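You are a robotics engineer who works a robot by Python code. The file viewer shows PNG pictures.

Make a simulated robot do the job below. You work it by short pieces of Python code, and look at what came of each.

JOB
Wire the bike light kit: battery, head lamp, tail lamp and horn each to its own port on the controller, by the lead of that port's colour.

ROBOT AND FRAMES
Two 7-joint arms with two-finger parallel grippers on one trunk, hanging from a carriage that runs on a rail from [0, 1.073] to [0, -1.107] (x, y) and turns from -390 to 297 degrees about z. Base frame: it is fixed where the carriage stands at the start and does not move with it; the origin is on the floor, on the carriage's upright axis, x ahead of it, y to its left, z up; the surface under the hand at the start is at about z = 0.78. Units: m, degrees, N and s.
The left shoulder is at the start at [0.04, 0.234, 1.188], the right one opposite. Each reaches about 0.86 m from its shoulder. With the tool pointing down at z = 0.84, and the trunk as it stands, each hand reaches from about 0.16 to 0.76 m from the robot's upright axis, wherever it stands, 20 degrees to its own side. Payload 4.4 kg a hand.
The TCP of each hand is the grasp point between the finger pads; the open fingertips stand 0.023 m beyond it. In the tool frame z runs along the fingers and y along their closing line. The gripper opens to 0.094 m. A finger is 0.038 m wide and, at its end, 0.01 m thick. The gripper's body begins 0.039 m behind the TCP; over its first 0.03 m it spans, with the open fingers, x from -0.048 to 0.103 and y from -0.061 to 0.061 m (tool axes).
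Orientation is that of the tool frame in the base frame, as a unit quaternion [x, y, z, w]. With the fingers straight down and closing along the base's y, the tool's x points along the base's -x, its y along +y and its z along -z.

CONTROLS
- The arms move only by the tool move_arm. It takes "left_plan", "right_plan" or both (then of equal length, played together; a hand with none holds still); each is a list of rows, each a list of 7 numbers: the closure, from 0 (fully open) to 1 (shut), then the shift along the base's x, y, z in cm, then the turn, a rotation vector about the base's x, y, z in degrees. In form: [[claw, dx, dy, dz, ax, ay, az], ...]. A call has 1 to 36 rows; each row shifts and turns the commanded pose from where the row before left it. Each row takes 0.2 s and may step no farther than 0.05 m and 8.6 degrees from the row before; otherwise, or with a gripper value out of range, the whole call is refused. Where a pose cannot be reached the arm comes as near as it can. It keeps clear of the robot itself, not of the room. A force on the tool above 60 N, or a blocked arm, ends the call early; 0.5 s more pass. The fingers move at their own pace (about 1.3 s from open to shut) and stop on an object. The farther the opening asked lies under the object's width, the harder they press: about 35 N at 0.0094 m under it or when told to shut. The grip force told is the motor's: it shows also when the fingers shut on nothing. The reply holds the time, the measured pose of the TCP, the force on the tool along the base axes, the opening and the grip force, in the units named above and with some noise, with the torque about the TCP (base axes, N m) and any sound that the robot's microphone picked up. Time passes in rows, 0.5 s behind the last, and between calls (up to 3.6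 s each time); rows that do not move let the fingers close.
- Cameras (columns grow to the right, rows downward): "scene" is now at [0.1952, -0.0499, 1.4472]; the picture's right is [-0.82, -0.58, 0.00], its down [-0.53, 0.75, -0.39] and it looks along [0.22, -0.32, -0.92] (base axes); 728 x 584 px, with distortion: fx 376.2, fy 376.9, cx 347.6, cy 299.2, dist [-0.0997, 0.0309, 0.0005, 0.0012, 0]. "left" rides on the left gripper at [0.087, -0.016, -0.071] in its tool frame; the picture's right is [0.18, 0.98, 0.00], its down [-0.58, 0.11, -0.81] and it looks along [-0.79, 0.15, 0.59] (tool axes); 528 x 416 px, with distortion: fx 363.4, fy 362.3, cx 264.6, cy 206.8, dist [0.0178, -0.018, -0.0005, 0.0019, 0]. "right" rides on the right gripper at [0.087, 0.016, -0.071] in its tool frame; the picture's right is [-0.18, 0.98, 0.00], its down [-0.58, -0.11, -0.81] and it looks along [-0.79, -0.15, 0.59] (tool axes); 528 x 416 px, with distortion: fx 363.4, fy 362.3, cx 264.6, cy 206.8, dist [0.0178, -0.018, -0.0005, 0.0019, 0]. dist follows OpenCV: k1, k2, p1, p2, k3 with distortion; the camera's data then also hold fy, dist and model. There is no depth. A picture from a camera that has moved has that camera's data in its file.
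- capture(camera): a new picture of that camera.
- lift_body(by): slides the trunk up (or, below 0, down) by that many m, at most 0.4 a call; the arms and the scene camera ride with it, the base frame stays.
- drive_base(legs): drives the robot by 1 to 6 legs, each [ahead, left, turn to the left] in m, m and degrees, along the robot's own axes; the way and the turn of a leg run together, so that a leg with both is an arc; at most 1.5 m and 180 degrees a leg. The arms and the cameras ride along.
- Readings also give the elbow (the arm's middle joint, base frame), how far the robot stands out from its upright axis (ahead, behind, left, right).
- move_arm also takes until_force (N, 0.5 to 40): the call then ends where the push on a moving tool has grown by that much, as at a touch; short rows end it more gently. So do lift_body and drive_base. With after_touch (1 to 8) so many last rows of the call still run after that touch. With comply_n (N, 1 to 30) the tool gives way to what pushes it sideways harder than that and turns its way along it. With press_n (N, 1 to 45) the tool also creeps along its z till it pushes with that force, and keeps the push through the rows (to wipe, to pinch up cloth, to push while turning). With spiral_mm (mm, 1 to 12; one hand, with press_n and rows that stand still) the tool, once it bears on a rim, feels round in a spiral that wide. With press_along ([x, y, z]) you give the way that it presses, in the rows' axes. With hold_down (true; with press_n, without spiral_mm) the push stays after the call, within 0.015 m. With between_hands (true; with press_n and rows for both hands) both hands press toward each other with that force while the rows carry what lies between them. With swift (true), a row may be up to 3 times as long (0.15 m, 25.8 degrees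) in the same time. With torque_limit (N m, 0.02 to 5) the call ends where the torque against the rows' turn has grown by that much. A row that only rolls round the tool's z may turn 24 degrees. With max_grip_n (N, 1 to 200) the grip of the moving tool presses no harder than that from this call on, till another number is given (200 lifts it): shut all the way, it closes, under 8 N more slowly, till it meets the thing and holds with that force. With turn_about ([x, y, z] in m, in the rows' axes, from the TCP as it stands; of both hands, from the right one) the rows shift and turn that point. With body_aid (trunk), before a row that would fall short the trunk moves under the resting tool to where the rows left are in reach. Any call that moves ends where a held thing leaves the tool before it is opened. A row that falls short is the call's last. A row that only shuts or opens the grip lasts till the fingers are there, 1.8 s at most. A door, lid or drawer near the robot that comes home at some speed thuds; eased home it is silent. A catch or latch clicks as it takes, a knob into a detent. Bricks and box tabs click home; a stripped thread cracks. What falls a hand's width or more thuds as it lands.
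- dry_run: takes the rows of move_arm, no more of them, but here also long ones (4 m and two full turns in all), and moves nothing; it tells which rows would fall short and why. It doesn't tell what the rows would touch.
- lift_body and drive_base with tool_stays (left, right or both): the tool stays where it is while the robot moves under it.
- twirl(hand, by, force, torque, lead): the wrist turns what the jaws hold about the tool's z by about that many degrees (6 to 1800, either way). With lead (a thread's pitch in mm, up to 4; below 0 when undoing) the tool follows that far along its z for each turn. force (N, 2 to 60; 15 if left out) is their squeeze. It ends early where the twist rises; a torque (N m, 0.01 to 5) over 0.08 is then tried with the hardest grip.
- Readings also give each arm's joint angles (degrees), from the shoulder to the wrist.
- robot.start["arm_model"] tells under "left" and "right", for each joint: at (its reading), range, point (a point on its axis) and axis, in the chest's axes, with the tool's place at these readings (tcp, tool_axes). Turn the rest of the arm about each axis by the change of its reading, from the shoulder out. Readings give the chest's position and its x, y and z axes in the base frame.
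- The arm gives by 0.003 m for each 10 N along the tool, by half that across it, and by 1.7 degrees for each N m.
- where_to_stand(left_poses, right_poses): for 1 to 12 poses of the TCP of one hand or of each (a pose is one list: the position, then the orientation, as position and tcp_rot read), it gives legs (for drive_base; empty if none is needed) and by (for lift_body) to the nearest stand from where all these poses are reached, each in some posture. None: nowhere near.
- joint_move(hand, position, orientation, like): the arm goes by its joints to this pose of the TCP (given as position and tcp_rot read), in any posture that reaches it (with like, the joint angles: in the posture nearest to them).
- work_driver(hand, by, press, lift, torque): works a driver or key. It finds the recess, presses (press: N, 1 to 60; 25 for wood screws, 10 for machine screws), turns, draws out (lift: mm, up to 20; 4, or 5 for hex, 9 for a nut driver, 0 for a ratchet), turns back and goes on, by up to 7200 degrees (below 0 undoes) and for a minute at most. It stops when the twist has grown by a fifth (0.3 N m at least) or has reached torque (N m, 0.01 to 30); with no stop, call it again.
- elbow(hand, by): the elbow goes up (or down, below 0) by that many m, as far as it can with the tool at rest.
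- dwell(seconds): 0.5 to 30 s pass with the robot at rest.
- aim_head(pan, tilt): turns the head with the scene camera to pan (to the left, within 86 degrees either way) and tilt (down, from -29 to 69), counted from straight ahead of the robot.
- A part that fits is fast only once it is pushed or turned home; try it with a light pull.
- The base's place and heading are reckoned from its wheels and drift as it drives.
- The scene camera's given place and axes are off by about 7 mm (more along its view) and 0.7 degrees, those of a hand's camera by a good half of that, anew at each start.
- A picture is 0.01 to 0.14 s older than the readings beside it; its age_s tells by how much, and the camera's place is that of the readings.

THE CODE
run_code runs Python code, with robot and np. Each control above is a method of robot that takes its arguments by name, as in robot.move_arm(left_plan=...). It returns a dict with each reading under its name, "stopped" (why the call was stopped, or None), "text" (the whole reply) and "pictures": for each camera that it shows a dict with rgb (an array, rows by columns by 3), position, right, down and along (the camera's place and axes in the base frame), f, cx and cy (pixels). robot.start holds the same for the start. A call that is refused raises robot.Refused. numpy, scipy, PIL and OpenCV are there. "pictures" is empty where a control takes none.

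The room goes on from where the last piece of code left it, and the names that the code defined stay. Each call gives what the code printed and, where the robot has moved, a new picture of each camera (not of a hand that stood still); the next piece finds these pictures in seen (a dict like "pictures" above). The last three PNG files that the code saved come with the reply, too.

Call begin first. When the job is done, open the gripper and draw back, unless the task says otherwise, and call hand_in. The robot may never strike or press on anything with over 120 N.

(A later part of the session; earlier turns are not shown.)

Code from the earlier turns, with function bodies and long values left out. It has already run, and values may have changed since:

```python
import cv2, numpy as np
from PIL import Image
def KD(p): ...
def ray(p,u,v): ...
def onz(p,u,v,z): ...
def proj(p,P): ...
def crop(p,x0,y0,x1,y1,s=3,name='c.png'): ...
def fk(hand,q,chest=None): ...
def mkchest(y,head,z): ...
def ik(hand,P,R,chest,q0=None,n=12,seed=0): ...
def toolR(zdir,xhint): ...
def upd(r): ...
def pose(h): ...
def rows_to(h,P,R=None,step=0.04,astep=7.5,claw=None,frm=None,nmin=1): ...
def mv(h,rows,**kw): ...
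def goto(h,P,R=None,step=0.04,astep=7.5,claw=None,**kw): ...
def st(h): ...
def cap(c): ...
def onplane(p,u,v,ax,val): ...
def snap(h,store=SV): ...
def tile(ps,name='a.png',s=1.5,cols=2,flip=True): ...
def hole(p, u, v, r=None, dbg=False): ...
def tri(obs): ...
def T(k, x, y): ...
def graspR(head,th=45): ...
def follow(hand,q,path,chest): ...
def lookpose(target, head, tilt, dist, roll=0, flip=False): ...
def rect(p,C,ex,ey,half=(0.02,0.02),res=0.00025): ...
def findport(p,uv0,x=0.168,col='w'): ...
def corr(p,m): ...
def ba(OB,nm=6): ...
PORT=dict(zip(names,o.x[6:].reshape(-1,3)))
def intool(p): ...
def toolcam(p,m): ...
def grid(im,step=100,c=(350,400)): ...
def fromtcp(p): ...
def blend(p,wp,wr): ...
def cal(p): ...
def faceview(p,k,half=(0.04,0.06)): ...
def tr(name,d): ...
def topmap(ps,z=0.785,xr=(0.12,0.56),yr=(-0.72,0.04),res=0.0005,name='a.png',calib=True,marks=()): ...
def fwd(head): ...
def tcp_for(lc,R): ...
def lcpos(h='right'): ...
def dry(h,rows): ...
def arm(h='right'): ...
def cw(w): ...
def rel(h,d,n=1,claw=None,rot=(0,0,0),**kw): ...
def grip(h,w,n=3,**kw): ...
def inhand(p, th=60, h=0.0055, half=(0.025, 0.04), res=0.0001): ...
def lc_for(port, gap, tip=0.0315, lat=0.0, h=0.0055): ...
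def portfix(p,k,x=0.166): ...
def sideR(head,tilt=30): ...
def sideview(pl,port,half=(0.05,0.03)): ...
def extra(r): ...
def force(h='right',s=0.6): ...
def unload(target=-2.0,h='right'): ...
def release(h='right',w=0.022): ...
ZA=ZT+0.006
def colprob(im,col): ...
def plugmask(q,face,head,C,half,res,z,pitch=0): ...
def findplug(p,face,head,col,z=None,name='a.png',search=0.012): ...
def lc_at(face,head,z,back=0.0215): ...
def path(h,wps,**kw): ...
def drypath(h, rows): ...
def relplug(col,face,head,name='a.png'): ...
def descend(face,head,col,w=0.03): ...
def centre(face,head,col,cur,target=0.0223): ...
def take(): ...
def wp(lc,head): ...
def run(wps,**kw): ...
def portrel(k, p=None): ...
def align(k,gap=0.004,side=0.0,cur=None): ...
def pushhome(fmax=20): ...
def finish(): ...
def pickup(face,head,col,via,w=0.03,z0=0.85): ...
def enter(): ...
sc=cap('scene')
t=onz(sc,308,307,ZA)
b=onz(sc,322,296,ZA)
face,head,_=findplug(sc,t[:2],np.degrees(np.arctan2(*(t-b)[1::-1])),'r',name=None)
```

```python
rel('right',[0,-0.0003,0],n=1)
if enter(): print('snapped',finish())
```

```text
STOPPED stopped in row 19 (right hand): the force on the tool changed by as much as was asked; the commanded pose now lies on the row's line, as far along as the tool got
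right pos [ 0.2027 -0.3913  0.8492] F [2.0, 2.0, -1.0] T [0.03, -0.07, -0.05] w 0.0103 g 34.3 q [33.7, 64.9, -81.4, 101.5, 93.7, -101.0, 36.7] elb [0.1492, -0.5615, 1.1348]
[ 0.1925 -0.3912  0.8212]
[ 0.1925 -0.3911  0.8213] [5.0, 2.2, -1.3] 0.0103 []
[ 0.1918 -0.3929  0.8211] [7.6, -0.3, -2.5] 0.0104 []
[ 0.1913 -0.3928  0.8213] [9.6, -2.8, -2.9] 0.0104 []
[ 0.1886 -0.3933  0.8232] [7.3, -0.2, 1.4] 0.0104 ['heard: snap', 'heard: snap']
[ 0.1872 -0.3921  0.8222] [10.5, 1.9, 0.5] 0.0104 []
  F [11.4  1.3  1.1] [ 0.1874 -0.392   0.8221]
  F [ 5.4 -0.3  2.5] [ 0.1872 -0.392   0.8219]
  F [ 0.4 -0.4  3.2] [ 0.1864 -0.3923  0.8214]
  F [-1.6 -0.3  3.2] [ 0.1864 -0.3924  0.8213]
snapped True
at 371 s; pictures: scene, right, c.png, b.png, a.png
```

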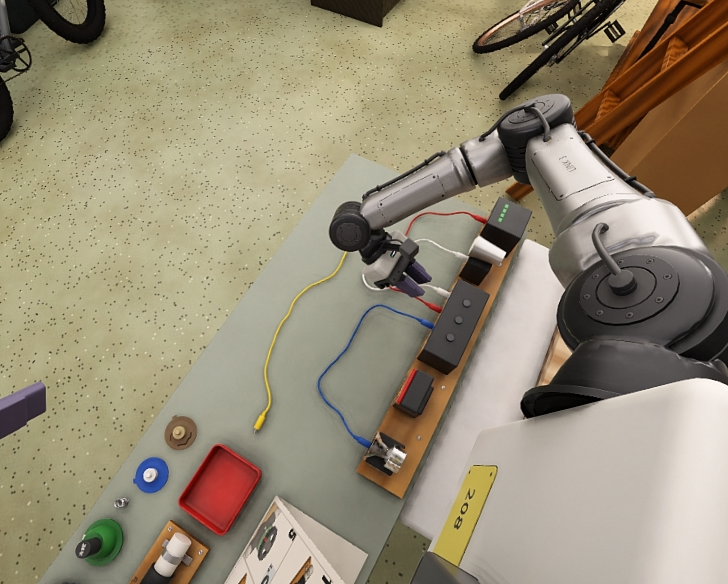

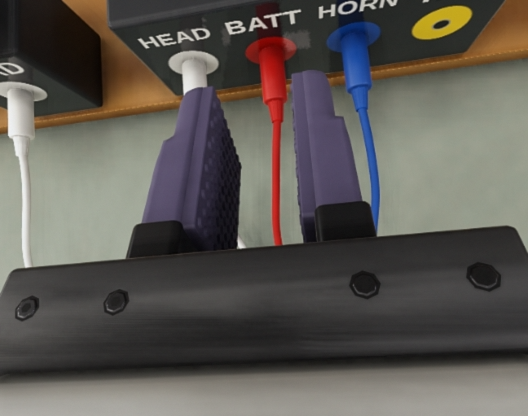

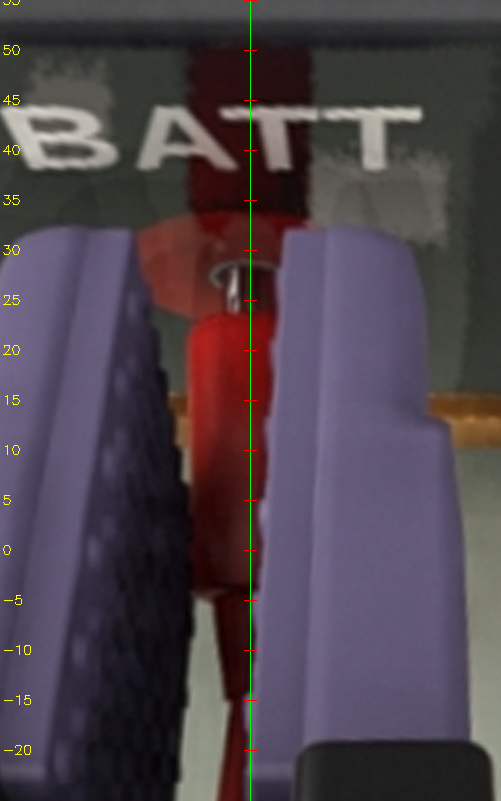

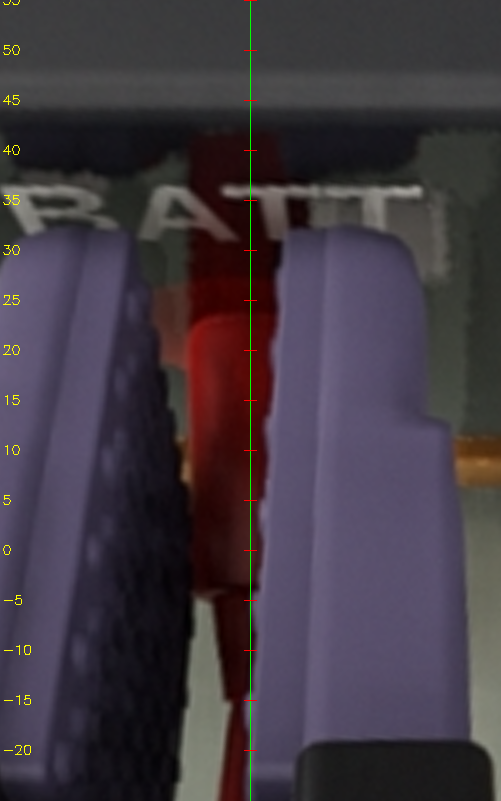

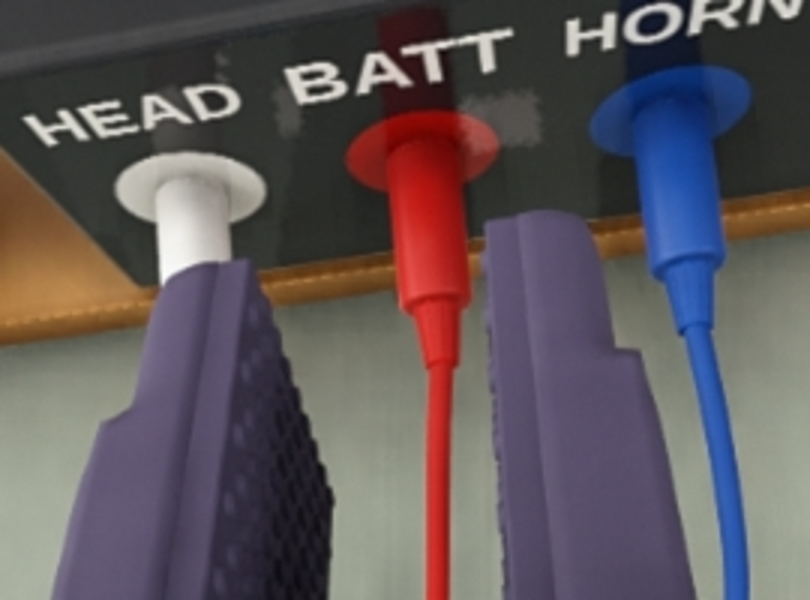

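```python
run([wp([0.29,-0.45,0.93],180),wp([0.34,-0.58,0.94],-150)],step=0.03,astep=7)
sc=cap('scene'); _=topmap([sc],name='c.png')
face,head,_=findplug(sc,(0.417,-0.49),-88,'y',name=None)
pickup(face,head,'y',[wp([0.40,-0.50,0.90],-110)])
```

```text
right q [79.7, 65.6, -116.9, 83.7, 79.7, -112.8, -9.6] elbow [ 0.215 -0.564  1.242] wrist [ 0.472 -0.507  1.048]
[ 0.3404 -0.5815  0.9395] [0.1, 0.3, 0.9] 0.0222 []
plug face [ 0.4159 -0.4851] head -86.8 fill 0.98
right q [75.5, 48.2, -130.0, 100.2, 41.1, -100.0, -18.0] elbow [ 0.293 -0.498  1.203] wrist [ 0.403 -0.311  0.958]
[ 0.414  -0.462   0.8498] [-0.5, 0.1, 0.0] 0.0401 []
plug face [ 0.4185 -0.4891] head -84.6 fill 0.98
[ 0.4167 -0.4676  0.7892]
STOPPED stopped in row 12 (right hand): the force on the tool changed by as much as was asked; the commanded pose now lies on the row's line, as far along as the tool got
touch at [ 0.415  -0.4667  0.7805] [0.1, 1.1, 0.2] [0.01, -0.01, 0.01]
right q [66.3, 44.6, -127.1, 89.9, 36.3, -94.5, -18.9] elbow [ 0.293 -0.481  1.151] wrist [ 0.402 -0.319  0.889]
plug face [ 0.4164 -0.4891] head -84.7 fill 0.99
in hand: ahead 22.4 mm, left -0.8 mm, turn -0.1
[ 0.41511672 -0.46673593  0.78047049] [-0.4, -0.9, -0.8]
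at 382 s; pictures: scene, right, c.png, a.png
```

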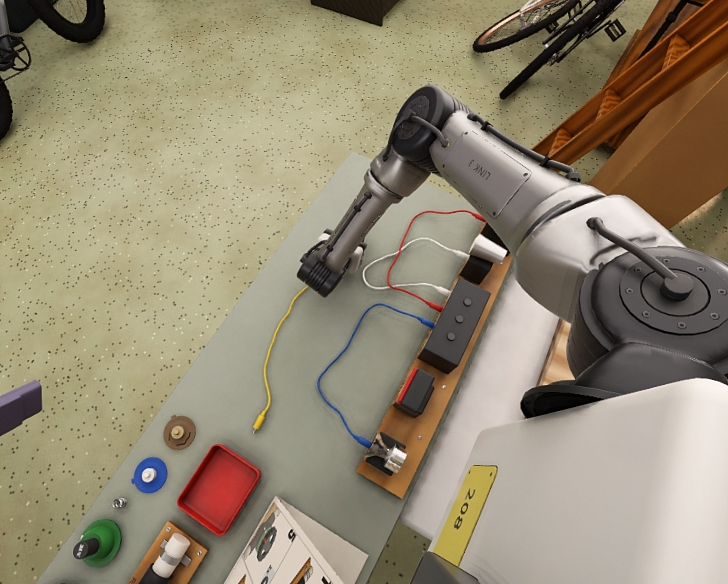

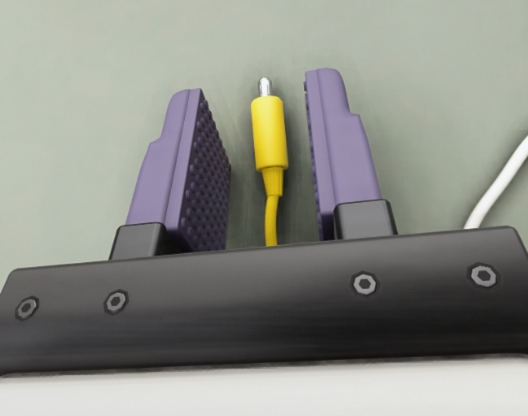

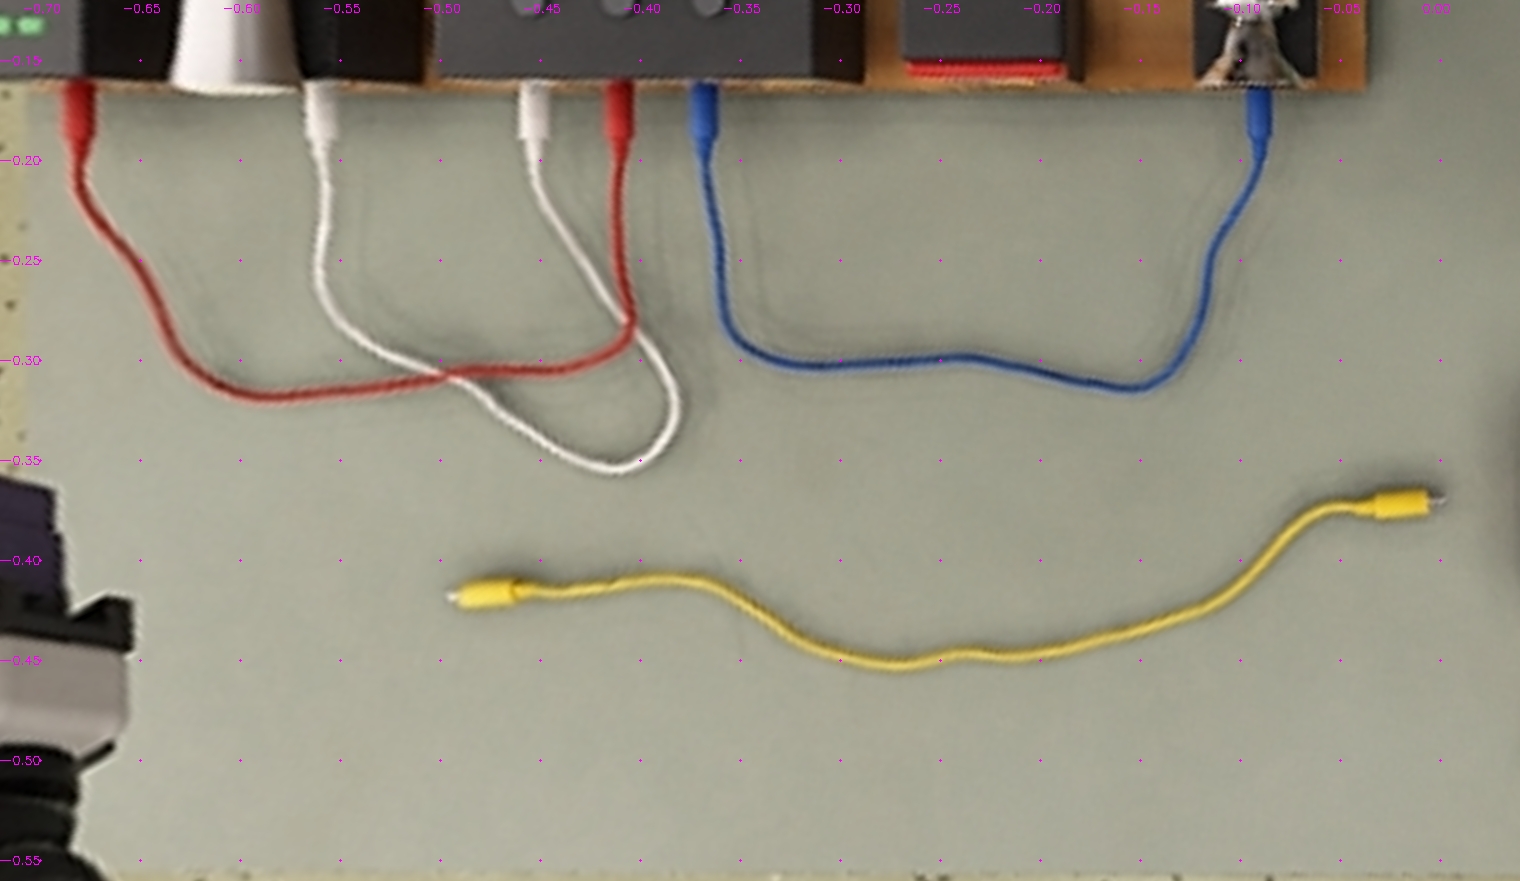

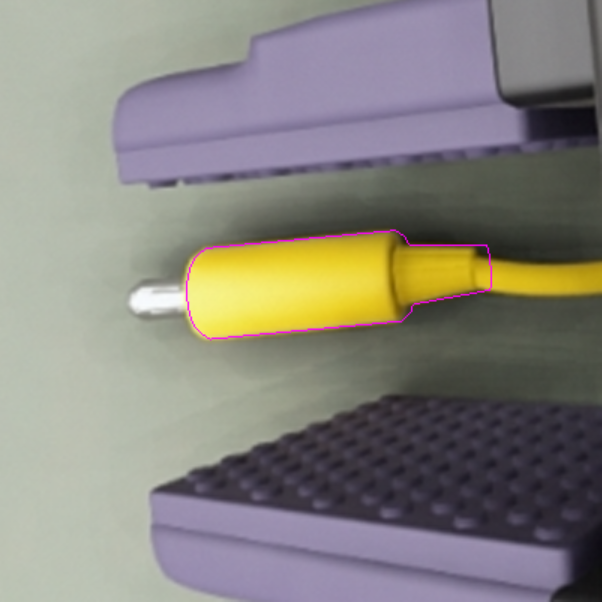

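```python
take()
run([wp([0.37,-0.46,0.88],-115),wp([0.27,-0.39,0.89],-170),wp([0.23,-0.312,0.87],180),wp(lc_for(PORT['cT'],0.019),180)],step=0.012)
align('cT',gap=0.005)
```

```text
right pos [ 0.4141 -0.4563  0.8084] F [0.4, 0.9, -0.3] T [0.04, 0.01, 0.0] w 0.0101 g 34.9 q [66.3, 44.6, -127.1, 89.9, 36.3, -94.5, -18.8] elb [0.2943, -0.4769, 1.1526]
right pos [ 0.4143 -0.4565  0.8276] F [0.0, 0.0, 0.1] T [-0.03, -0.01, 0.03] w 0.01 g 35.3 q [68.5, 46.6, -126.9, 93.8, 36.3, -96.6, -19.5] elb [0.287, -0.4874, 1.1644]
right q [61.2, 54.2, -114.5, 103.1, 107.7, -87.6, 44.7] elbow [ 0.245 -0.521  1.153] wrist [ 0.367 -0.314  0.932]
[ 0.2178 -0.3133  0.8213] [1.4, 0.3, -0.9] 0.01 []
port ahead 52.2 side 1.0 mm (match 0.97); port seen at [ 0.166  -0.312   0.8282] lc [ 0.2181 -0.3131  0.8223]
port ahead 37.2 side -0.6 mm (match 0.94); port seen at [ 0.166  -0.313   0.8281] lc [ 0.2031 -0.3125  0.8224]
at 395 s; pictures: scene, right, b.png, a.png
```

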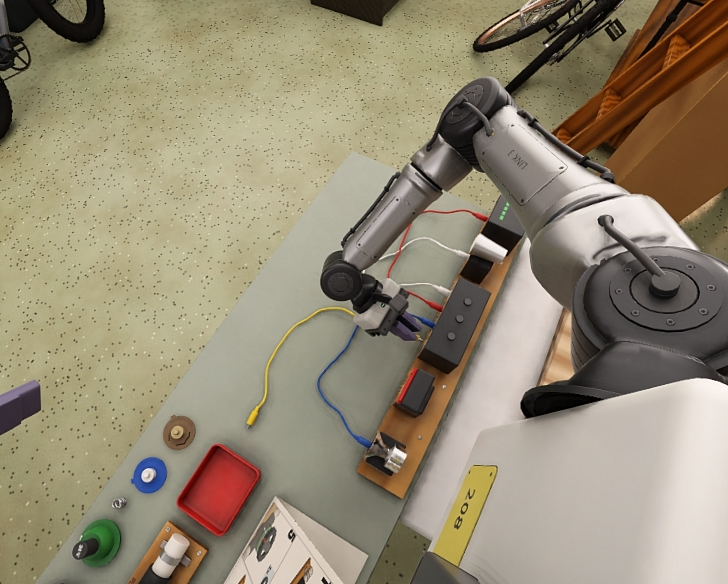

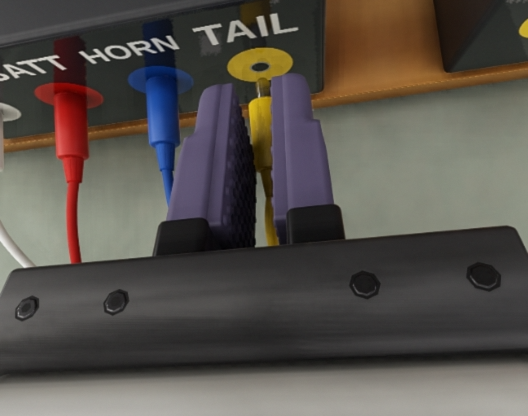

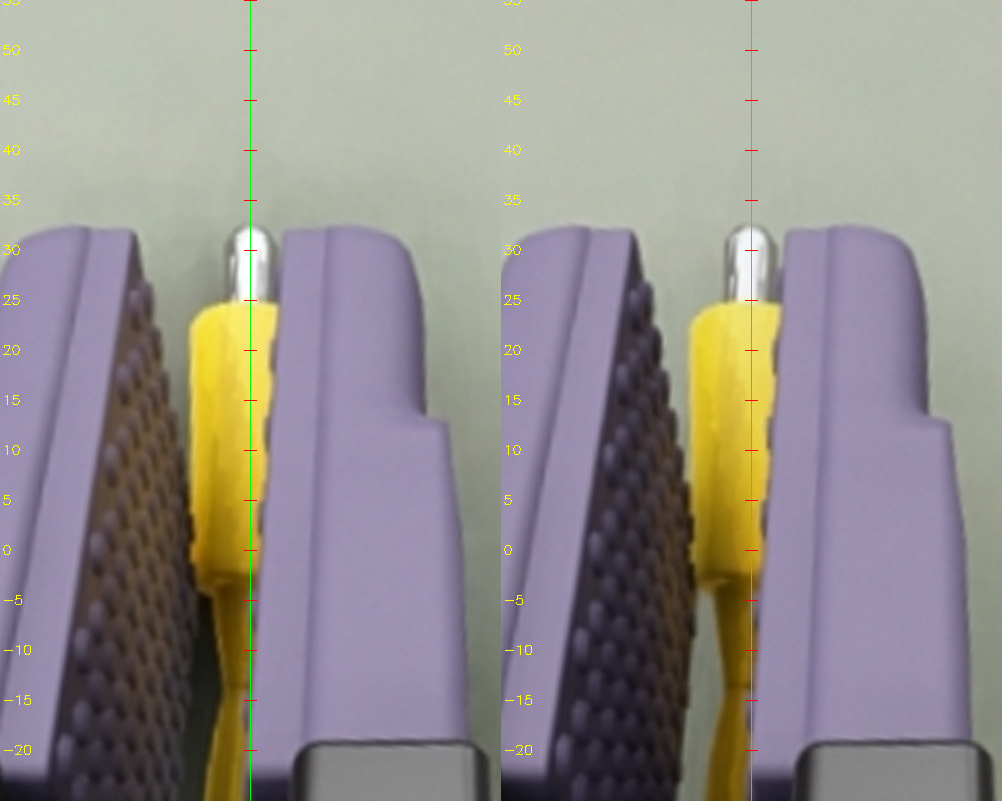

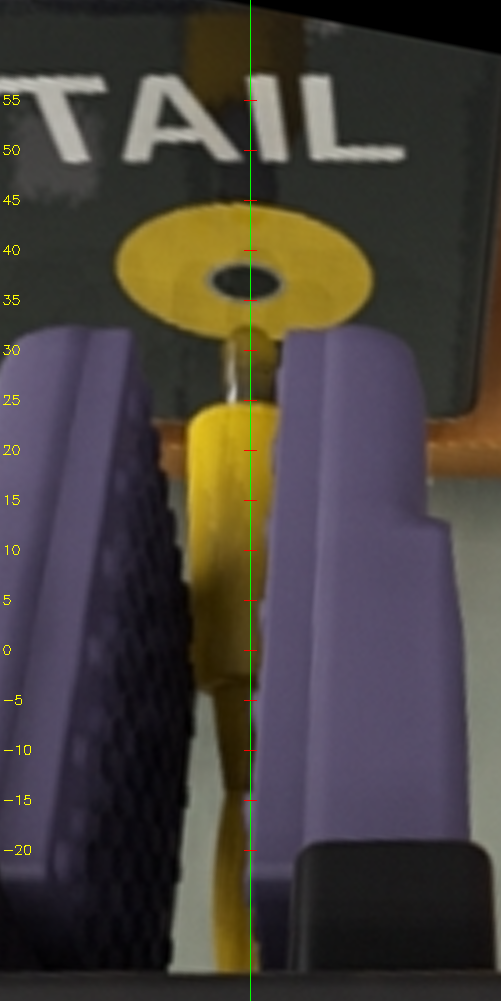

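```python
rel('right',[0,-0.0005,0],n=1)
if enter(): print('snapped',finish())
```

```text
STOPPED stopped in row 15 (right hand): the force on the tool changed by as much as was asked; the commanded pose now lies on the row's line, as far along as the tool got
right pos [ 0.2037 -0.3135  0.8507] F [1.6, -1.8, -2.3] T [-0.03, -0.07, 0.06] w 0.01 g 34.4 q [59.8, 56.0, -115.0, 107.1, 105.5, -85.5, 47.0] elb [0.232, -0.5313, 1.1522]
[ 0.1934 -0.3135  0.8227]
[ 0.1934 -0.3135  0.8229] [4.2, -3.1, -1.5] 0.01 []
[ 0.1925 -0.3131  0.8231] [7.2, -0.9, -0.9] 0.01 []
[ 0.1921 -0.3127  0.8243] [8.8, -0.5, 0.8] 0.01 []
[ 0.1916 -0.3131  0.8237] [10.3, -0.6, 0.1] 0.01 []
[ 0.188  -0.3122  0.8231] [9.1, 0.2, -2.0] 0.01 ['heard: snap', 'heard: snap']
[ 0.1885 -0.3122  0.8236] [11.3, 0.3, 0.8] 0.01 []
  F [12.9 -0.9  1.2] [ 0.1885 -0.3122  0.8235]
  F [ 9.3 -1.2  1.4] [ 0.1884 -0.3122  0.8234]
  F [ 2.1 -1.8  1.8] [ 0.1869 -0.3131  0.8231]
  F [0.1 0.8 2.6] [ 0.1869 -0.3131  0.8227]
  F [-2.   0.9  1.7] [ 0.1869 -0.3132  0.8227]
snapped True
at 416 s; pictures: scene, right, c.png, b.png, a.png
```

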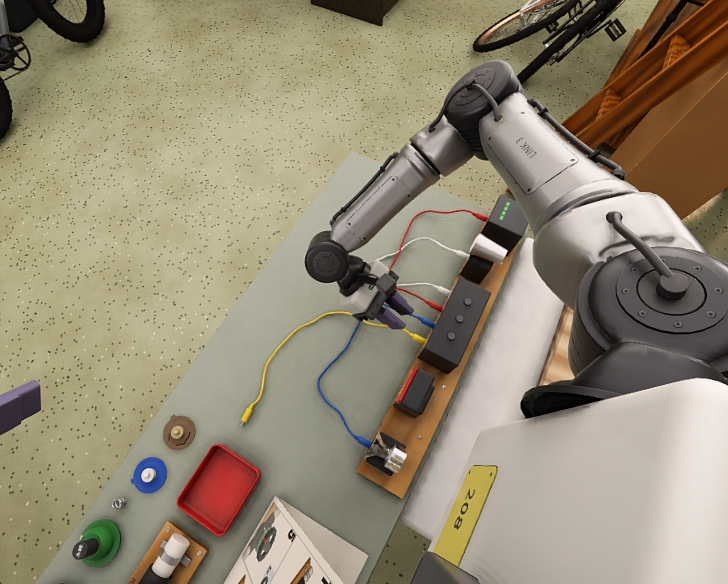

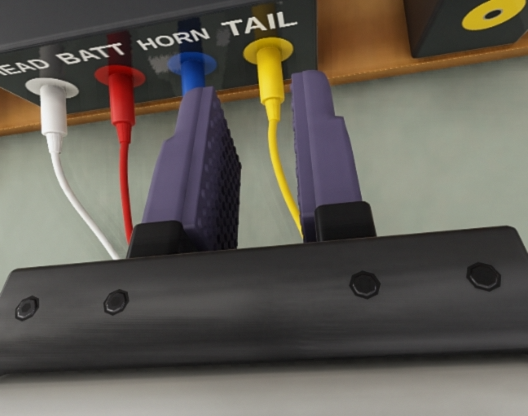

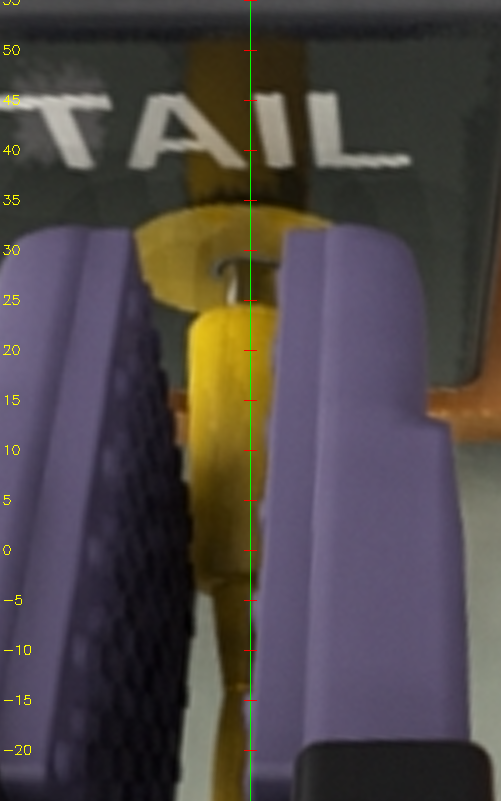

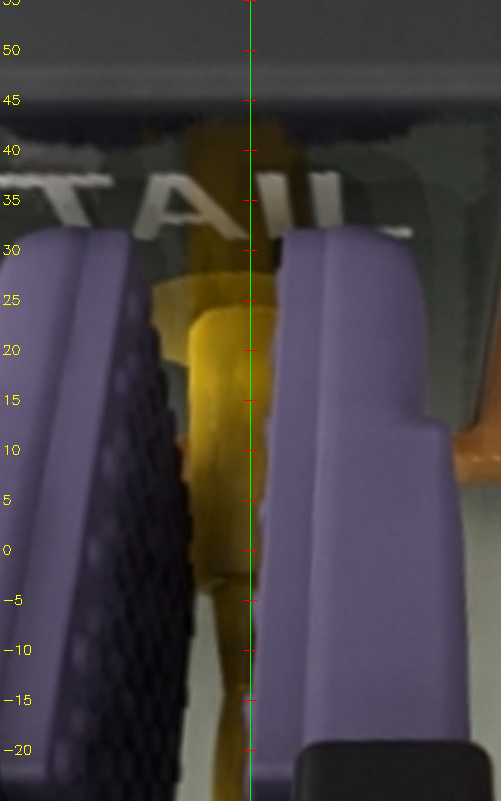

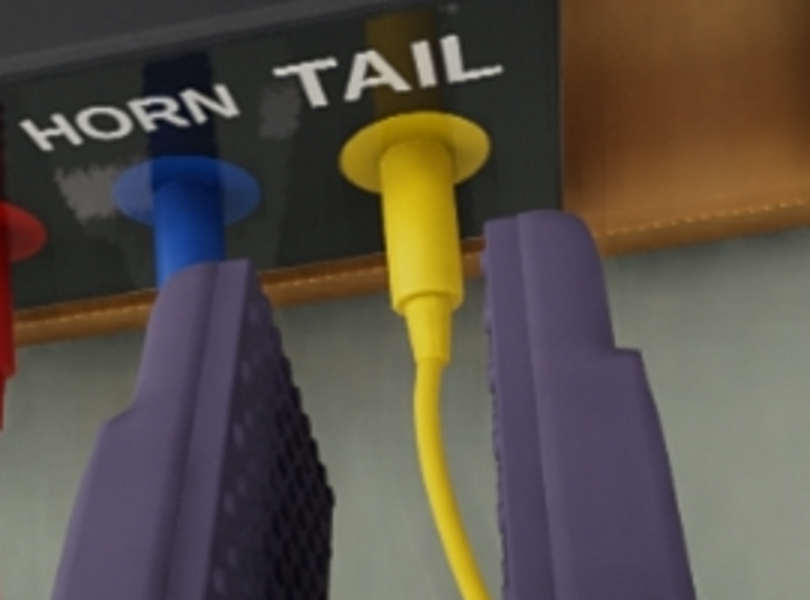

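```python
sc=cap('scene')
t=onz(sc,243,423,ZA); b=onz(sc,252,404,ZA); print(t,b, 'tray',onz(sc,222,442,0.81),onz(sc,261,471,0.81))
face,head,_=findplug(sc,t[:2],np.degrees(np.arctan2(*(t-b)[1::-1])),'y',name='c.png')
pickup(face,head,'y',[wp([0.28,-0.29,0.91],175),wp([0.36,-0.13,0.90],125)])
```

```text
[ 0.39573113 -0.00235488  0.7865    ] [ 0.40126804 -0.04128316  0.7865    ] tray [0.4035428  0.04451113 0.81      ] [0.31265311 0.0484439  0.81      ]
plug face [ 0.398  -0.0063] head 94.1 fill 0.99
right q [58.5, 39.0, -102.7, 101.1, 128.1, -19.9, 98.8] elbow [ 0.302 -0.445  1.111] wrist [ 0.414 -0.178  0.959]
[ 0.4035 -0.0288  0.8518] [-0.2, 0.3, 1.1] 0.0404 []
plug face [ 0.3981 -0.0104] head 95.9 fill 0.99
[ 0.3991 -0.0313  0.79  ]
STOPPED stopped in row 13 (right hand): the force on the tool changed by as much as was asked; the commanded pose now lies on the row's line, as far along as the tool got
touch at [ 0.4001 -0.0323  0.7798] [0.0, -1.1, 0.6] [0.03, 0.01, 0.0]
right q [47.9, 35.0, -96.1, 88.7, 131.1, -26.6, 86.0] elbow [ 0.278 -0.423  1.059] wrist [ 0.416 -0.18   0.888]
plug face [ 0.3966 -0.0108] head 96.0 fill 0.99
in hand: ahead 21.7 mm, left 1.3 mm, turn 0.1
plug face [ 0.3966 -0.0107] head 95.9 fill 0.99
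in hand: ahead 20.9 mm, left -0.3 mm, turn -0.0
plug face [ 0.397  -0.0087] head 95.9 fill 0.99
in hand: ahead 21.8 mm, left 0.2 mm, turn 0.0
[ 0.39945382 -0.03035897  0.7806363 ] [0.2, -0.5, -1.0]
at 429 s; pictures: scene, right, c.png, a.png
```

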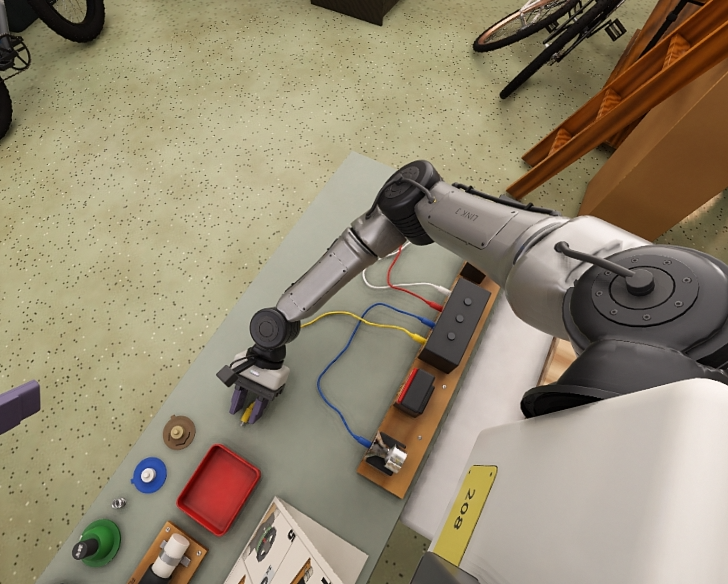

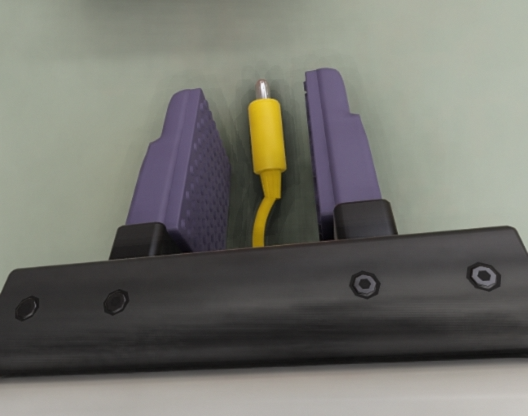

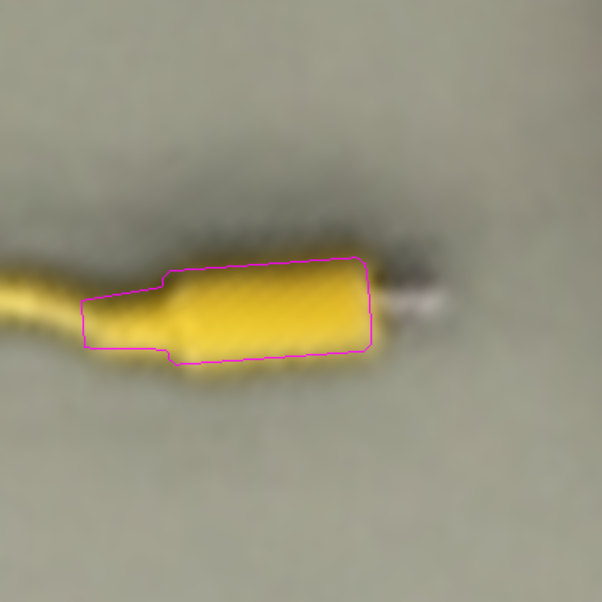

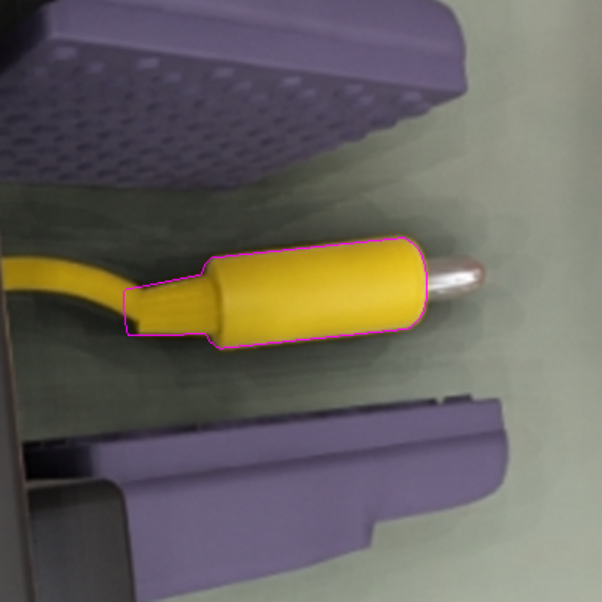

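```python
take()
run([wp([0.36,-0.07,0.86],120),wp([0.29,-0.15,0.875],165),wp([0.235,-0.207,0.86],180),wp(lc_for(PORT['dT'],0.019),180)],step=0.012)
align('dT',gap=0.005)
```

```text
right pos [ 0.399  -0.0428  0.8085] F [0.3, -0.1, 0.2] T [-0.01, 0.0, -0.02] w 0.0108 g 35.0 q [47.9, 35.2, -96.2, 89.1, 130.9, -26.3, 86.2] elb [0.2782, -0.4256, 1.0609]
right pos [ 0.4008 -0.0425  0.8277] F [0.3, 0.1, -0.7] T [-0.01, 0.02, 0.01] w 0.0108 g 35.0 q [50.4, 36.5, -97.6, 92.4, 129.9, -25.2, 89.4] elb [0.2834, -0.4325, 1.0724]
right q [60.7, 42.0, -113.6, 105.1, 111.0, -82.7, 57.2] elbow [ 0.294 -0.463  1.122] wrist [ 0.368 -0.206  0.932]
[ 0.2172 -0.2077  0.8234] [-0.2, 0.8, 0.3] 0.0108 []
port ahead 51.0 side 1.0 mm (match 0.97); port seen at [ 0.166  -0.2072  0.8284] lc [ 0.2172 -0.208   0.8234]
port ahead 38.0 side 0.0 mm (match 0.96); port seen at [ 0.166  -0.2072  0.8299] lc [ 0.2029 -0.2075  0.8223]
at 440 s; pictures: scene, right, b.png, a.png
```

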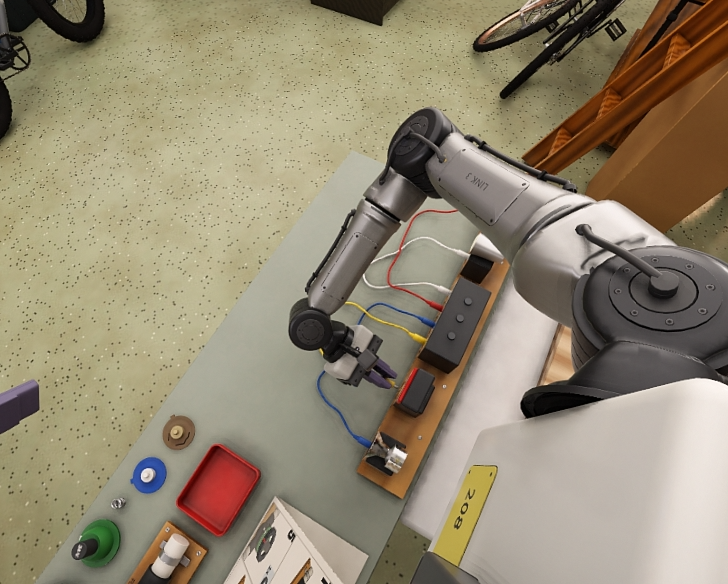

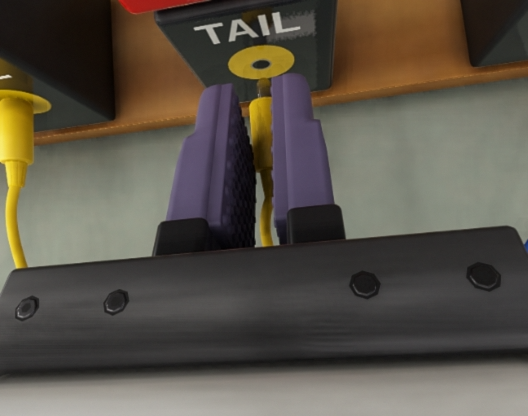

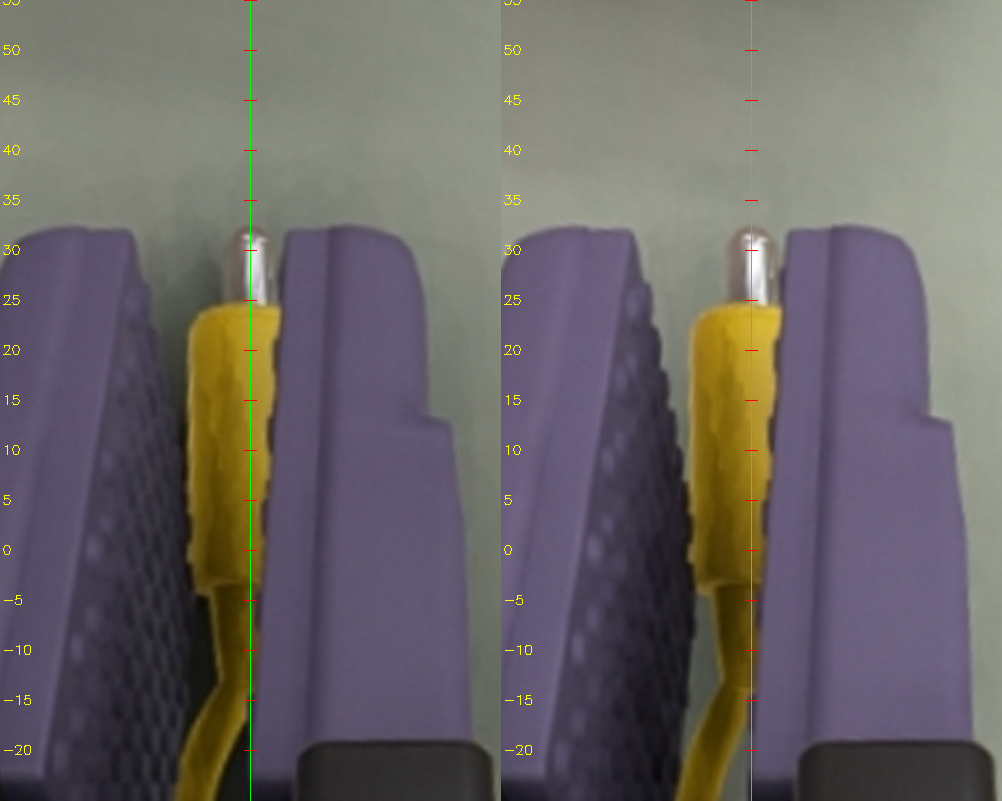

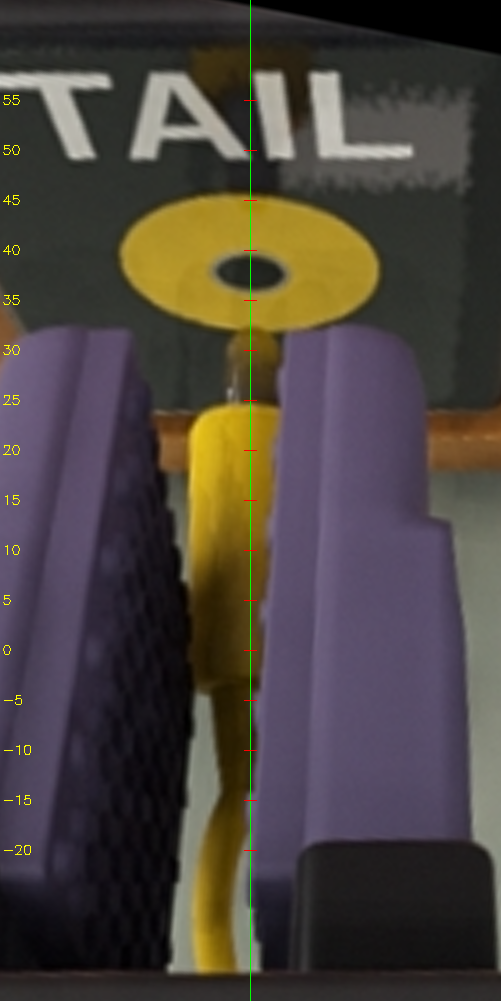

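```python
if enter(): print('snapped',finish())
```

```text
STOPPED stopped in row 19 (right hand): the force on the tool changed by as much as was asked; the commanded pose now lies on the row's line, as far along as the tool got
right pos [ 0.2028 -0.2068  0.8516] F [2.5, -0.9, -0.7] T [-0.01, -0.07, 0.02] w 0.0109 g 35.3 q [59.5, 43.1, -114.4, 109.0, 108.2, -80.4, 60.1] elb [0.2853, -0.4665, 1.1205]
[ 0.1928 -0.207   0.8235]
[ 0.1927 -0.2069  0.8234] [6.6, -2.7, -2.3] 0.0109 []
[ 0.1932 -0.2081  0.8233] [8.1, -0.9, 0.9] 0.0109 []
[ 0.1907 -0.2069  0.8228] [10.4, -1.6, -1.5] 0.0109 []
[ 0.1876 -0.2064  0.8229] [8.1, -0.7, -1.6] 0.0109 ['heard: snap', 'heard: snap']
[ 0.1875 -0.2064  0.8228] [10.4, -0.9, 0.1] 0.0109 []
  F [11.8 -1.5  0.8] [ 0.1875 -0.2064  0.8228]
  F [ 5.8 -1.5  2.2] [ 0.1875 -0.2064  0.8226]
  F [ 1.  -0.6  0.7] [ 0.1874 -0.2064  0.8225]
  F [-3.3  0.1 -0.8] [ 0.1876 -0.207   0.8233]
snapped True
at 459 s; pictures: scene, right, c.png, b.png, a.png
```

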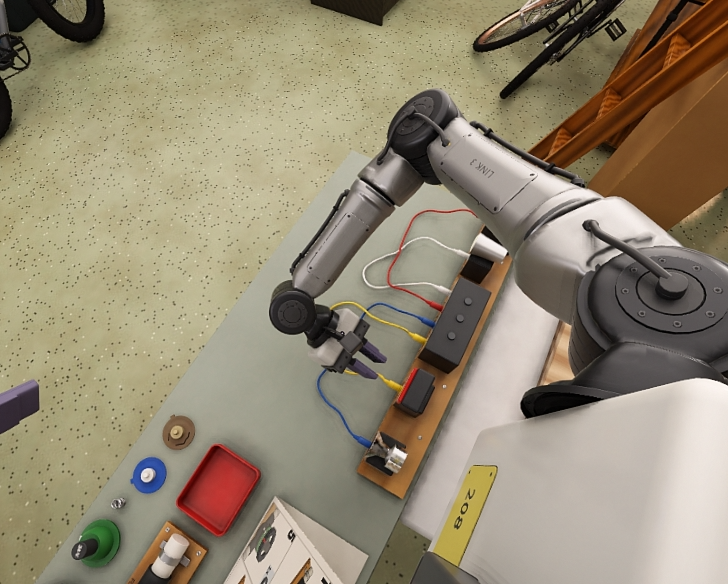

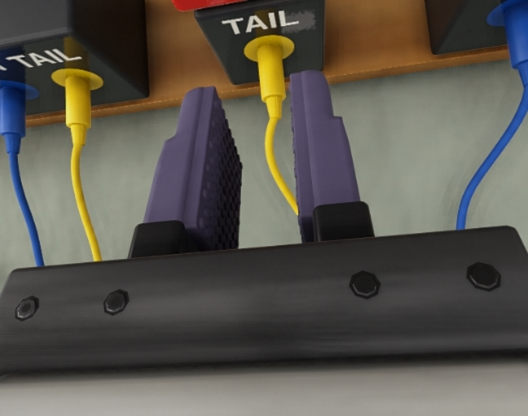

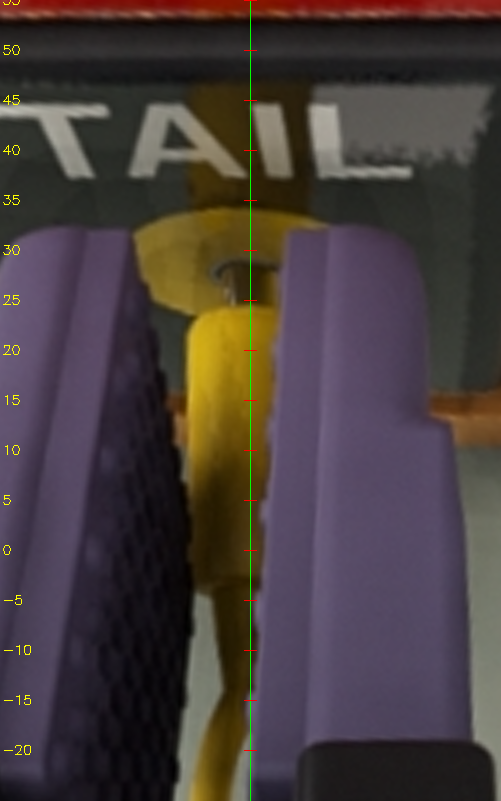

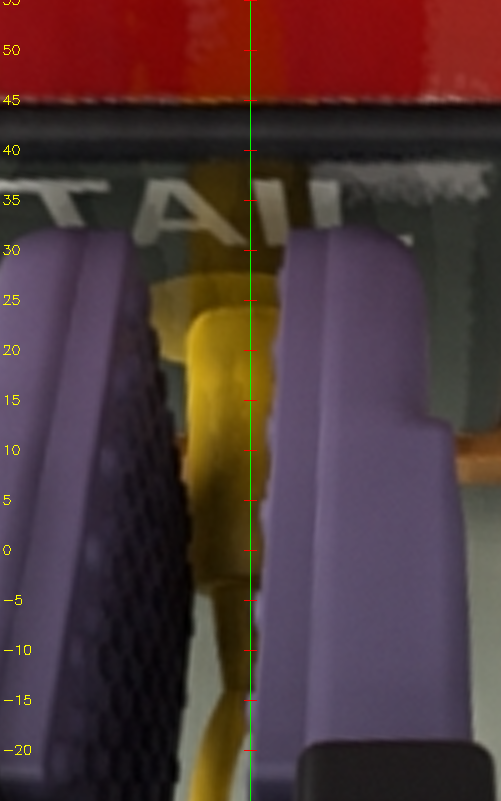

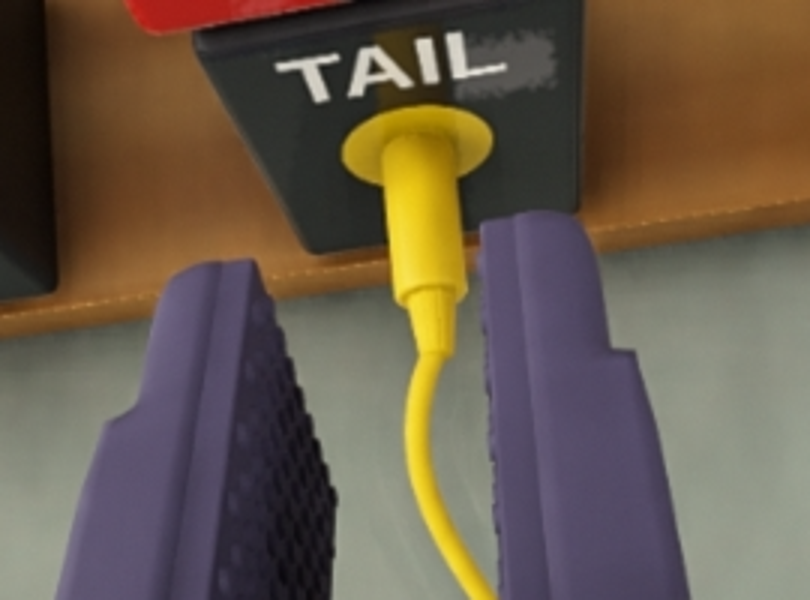

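```python
run([wp([0.24,-0.207,0.895],180)],step=0.01)
grip('right',0.094,n=2)
FV=[]
for y in (-0.12,-0.26,-0.39,-0.53,-0.64):
    run([wp([0.235,y,0.895],180)],step=0.025); snap('right',FV)
ims=[]
for k,i in [('dB',4),('dHe',3),('cHe',2),('cB',2),('cHo',2),('cT',1),('dT',1),('dHo',0)]:
    im,_=rect(cal(FV[i]),PORT[k]+[0.015,0,0],[0,1,0],[1,0,0],(0.019,0.035),0.0002); im=im.copy(); cv2.putText(im,k,(4,340),0,0.6,(255,0,255),2); ims.append(im)
Image.fromarray(np.hstack(ims)).save('a.png')
tile(FV,name='b.png',s=1,cols=3)
run([wp([0.33,-0.60,0.97],180)],step=0.03)
goto('right',np.array([0.44,-0.60,1.14]),graspR(180,0)); arm(); st('right'); st('left')
upd(robot.dwell(seconds=3)); sc=cap('scene'); _=topmap([sc],xr=(0.05,0.56),yr=(-0.74,0.1),res=0.0006,name='c.png')
```

```text
right q [67.6, 45.5, -110.3, 112.1, 116.4, -87.6, 61.5] elbow [ 0.298 -0.481  1.16 ] wrist [ 0.39  -0.208  1.005]
[ 0.2399 -0.2074  0.8948] [0.2, -0.2, 0.6] 0.0217 []
right q [65.2, 33.4, -107.4, 109.7, 118.5, -84.1, 70.5] elbow [ 0.335 -0.415  1.132] wrist [ 0.385 -0.118  1.004]
[ 0.234  -0.1203  0.8951] [-0.5, -0.5, 0.6] 0.0941 []
right q [68.2, 52.4, -111.5, 112.7, 114.6, -90.5, 56.2] elbow [ 0.269 -0.513  1.174] wrist [ 0.386 -0.259  1.004]
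[ 0.2345 -0.2588  0.8957] [-0.4, 1.4, 0.2] 0.0941 []
right q [69.7, 66.7, -113.3, 106.5, 108.0, -98.7, 37.8] elbow [ 0.199 -0.567  1.209] wrist [ 0.386 -0.393  1.004]
[ 0.2359 -0.3926  0.8944] [-0.4, 0.4, 0.7] 0.0941 []
right q [69.3, 75.6, -112.1, 92.8, 100.3, -105.7, 16.6] elbow [ 0.149 -0.59   1.227] wrist [ 0.383 -0.53   1.007]
[ 0.2325 -0.53    0.8973] [-0.1, 0.2, -0.6] 0.0941 []
right q [71.6, 75.2, -116.8, 72.9, 95.9, -105.9, -3.5] elbow [ 0.153 -0.589  1.224] wrist [ 0.387 -0.642  1.003]
[ 0.2372 -0.6401  0.8921] [0.1, 0.7, -0.3] 0.0941 []
right q [86.2, 67.3, -122.7, 70.8, 102.1, -115.5, 0.0] elbow [ 0.208 -0.569  1.261] wrist [ 0.48  -0.598  1.082]
[ 0.328  -0.5999  0.9719] [0.0, 0.4, -0.4] 0.0941 []
goto err 0.0033 0.3 []
right q [103.3, 83.2, -102.5, 89.1, 91.7, -90.7, 5.8] elbow [ 0.114 -0.602  1.3  ] wrist [ 0.441 -0.6    1.305]
right pos [ 0.4415 -0.6011  1.1427] F [-0.5, 0.3, 0.4] T [0.01, -0.01, 0.01] w 0.0941 g 0.0 q [103.3, 83.2, -102.5, 89.1, 91.7, -90.7, 5.8] elb [0.1153, -0.6015, 1.3002]
left pos [0.5514 0.0776 1.1717] F [-0.3, 0.1, -0.5] T [-0.01, -0.01, 0.01] w 0.094 g 0.1 q [72.8, 36.8, -65.4, 97.0, 103.3, -67.6, -36.1] elb [0.3483, 0.4347, 1.2077]
at 479 s; pictures: scene, right, a.png, b.png, c.png
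```

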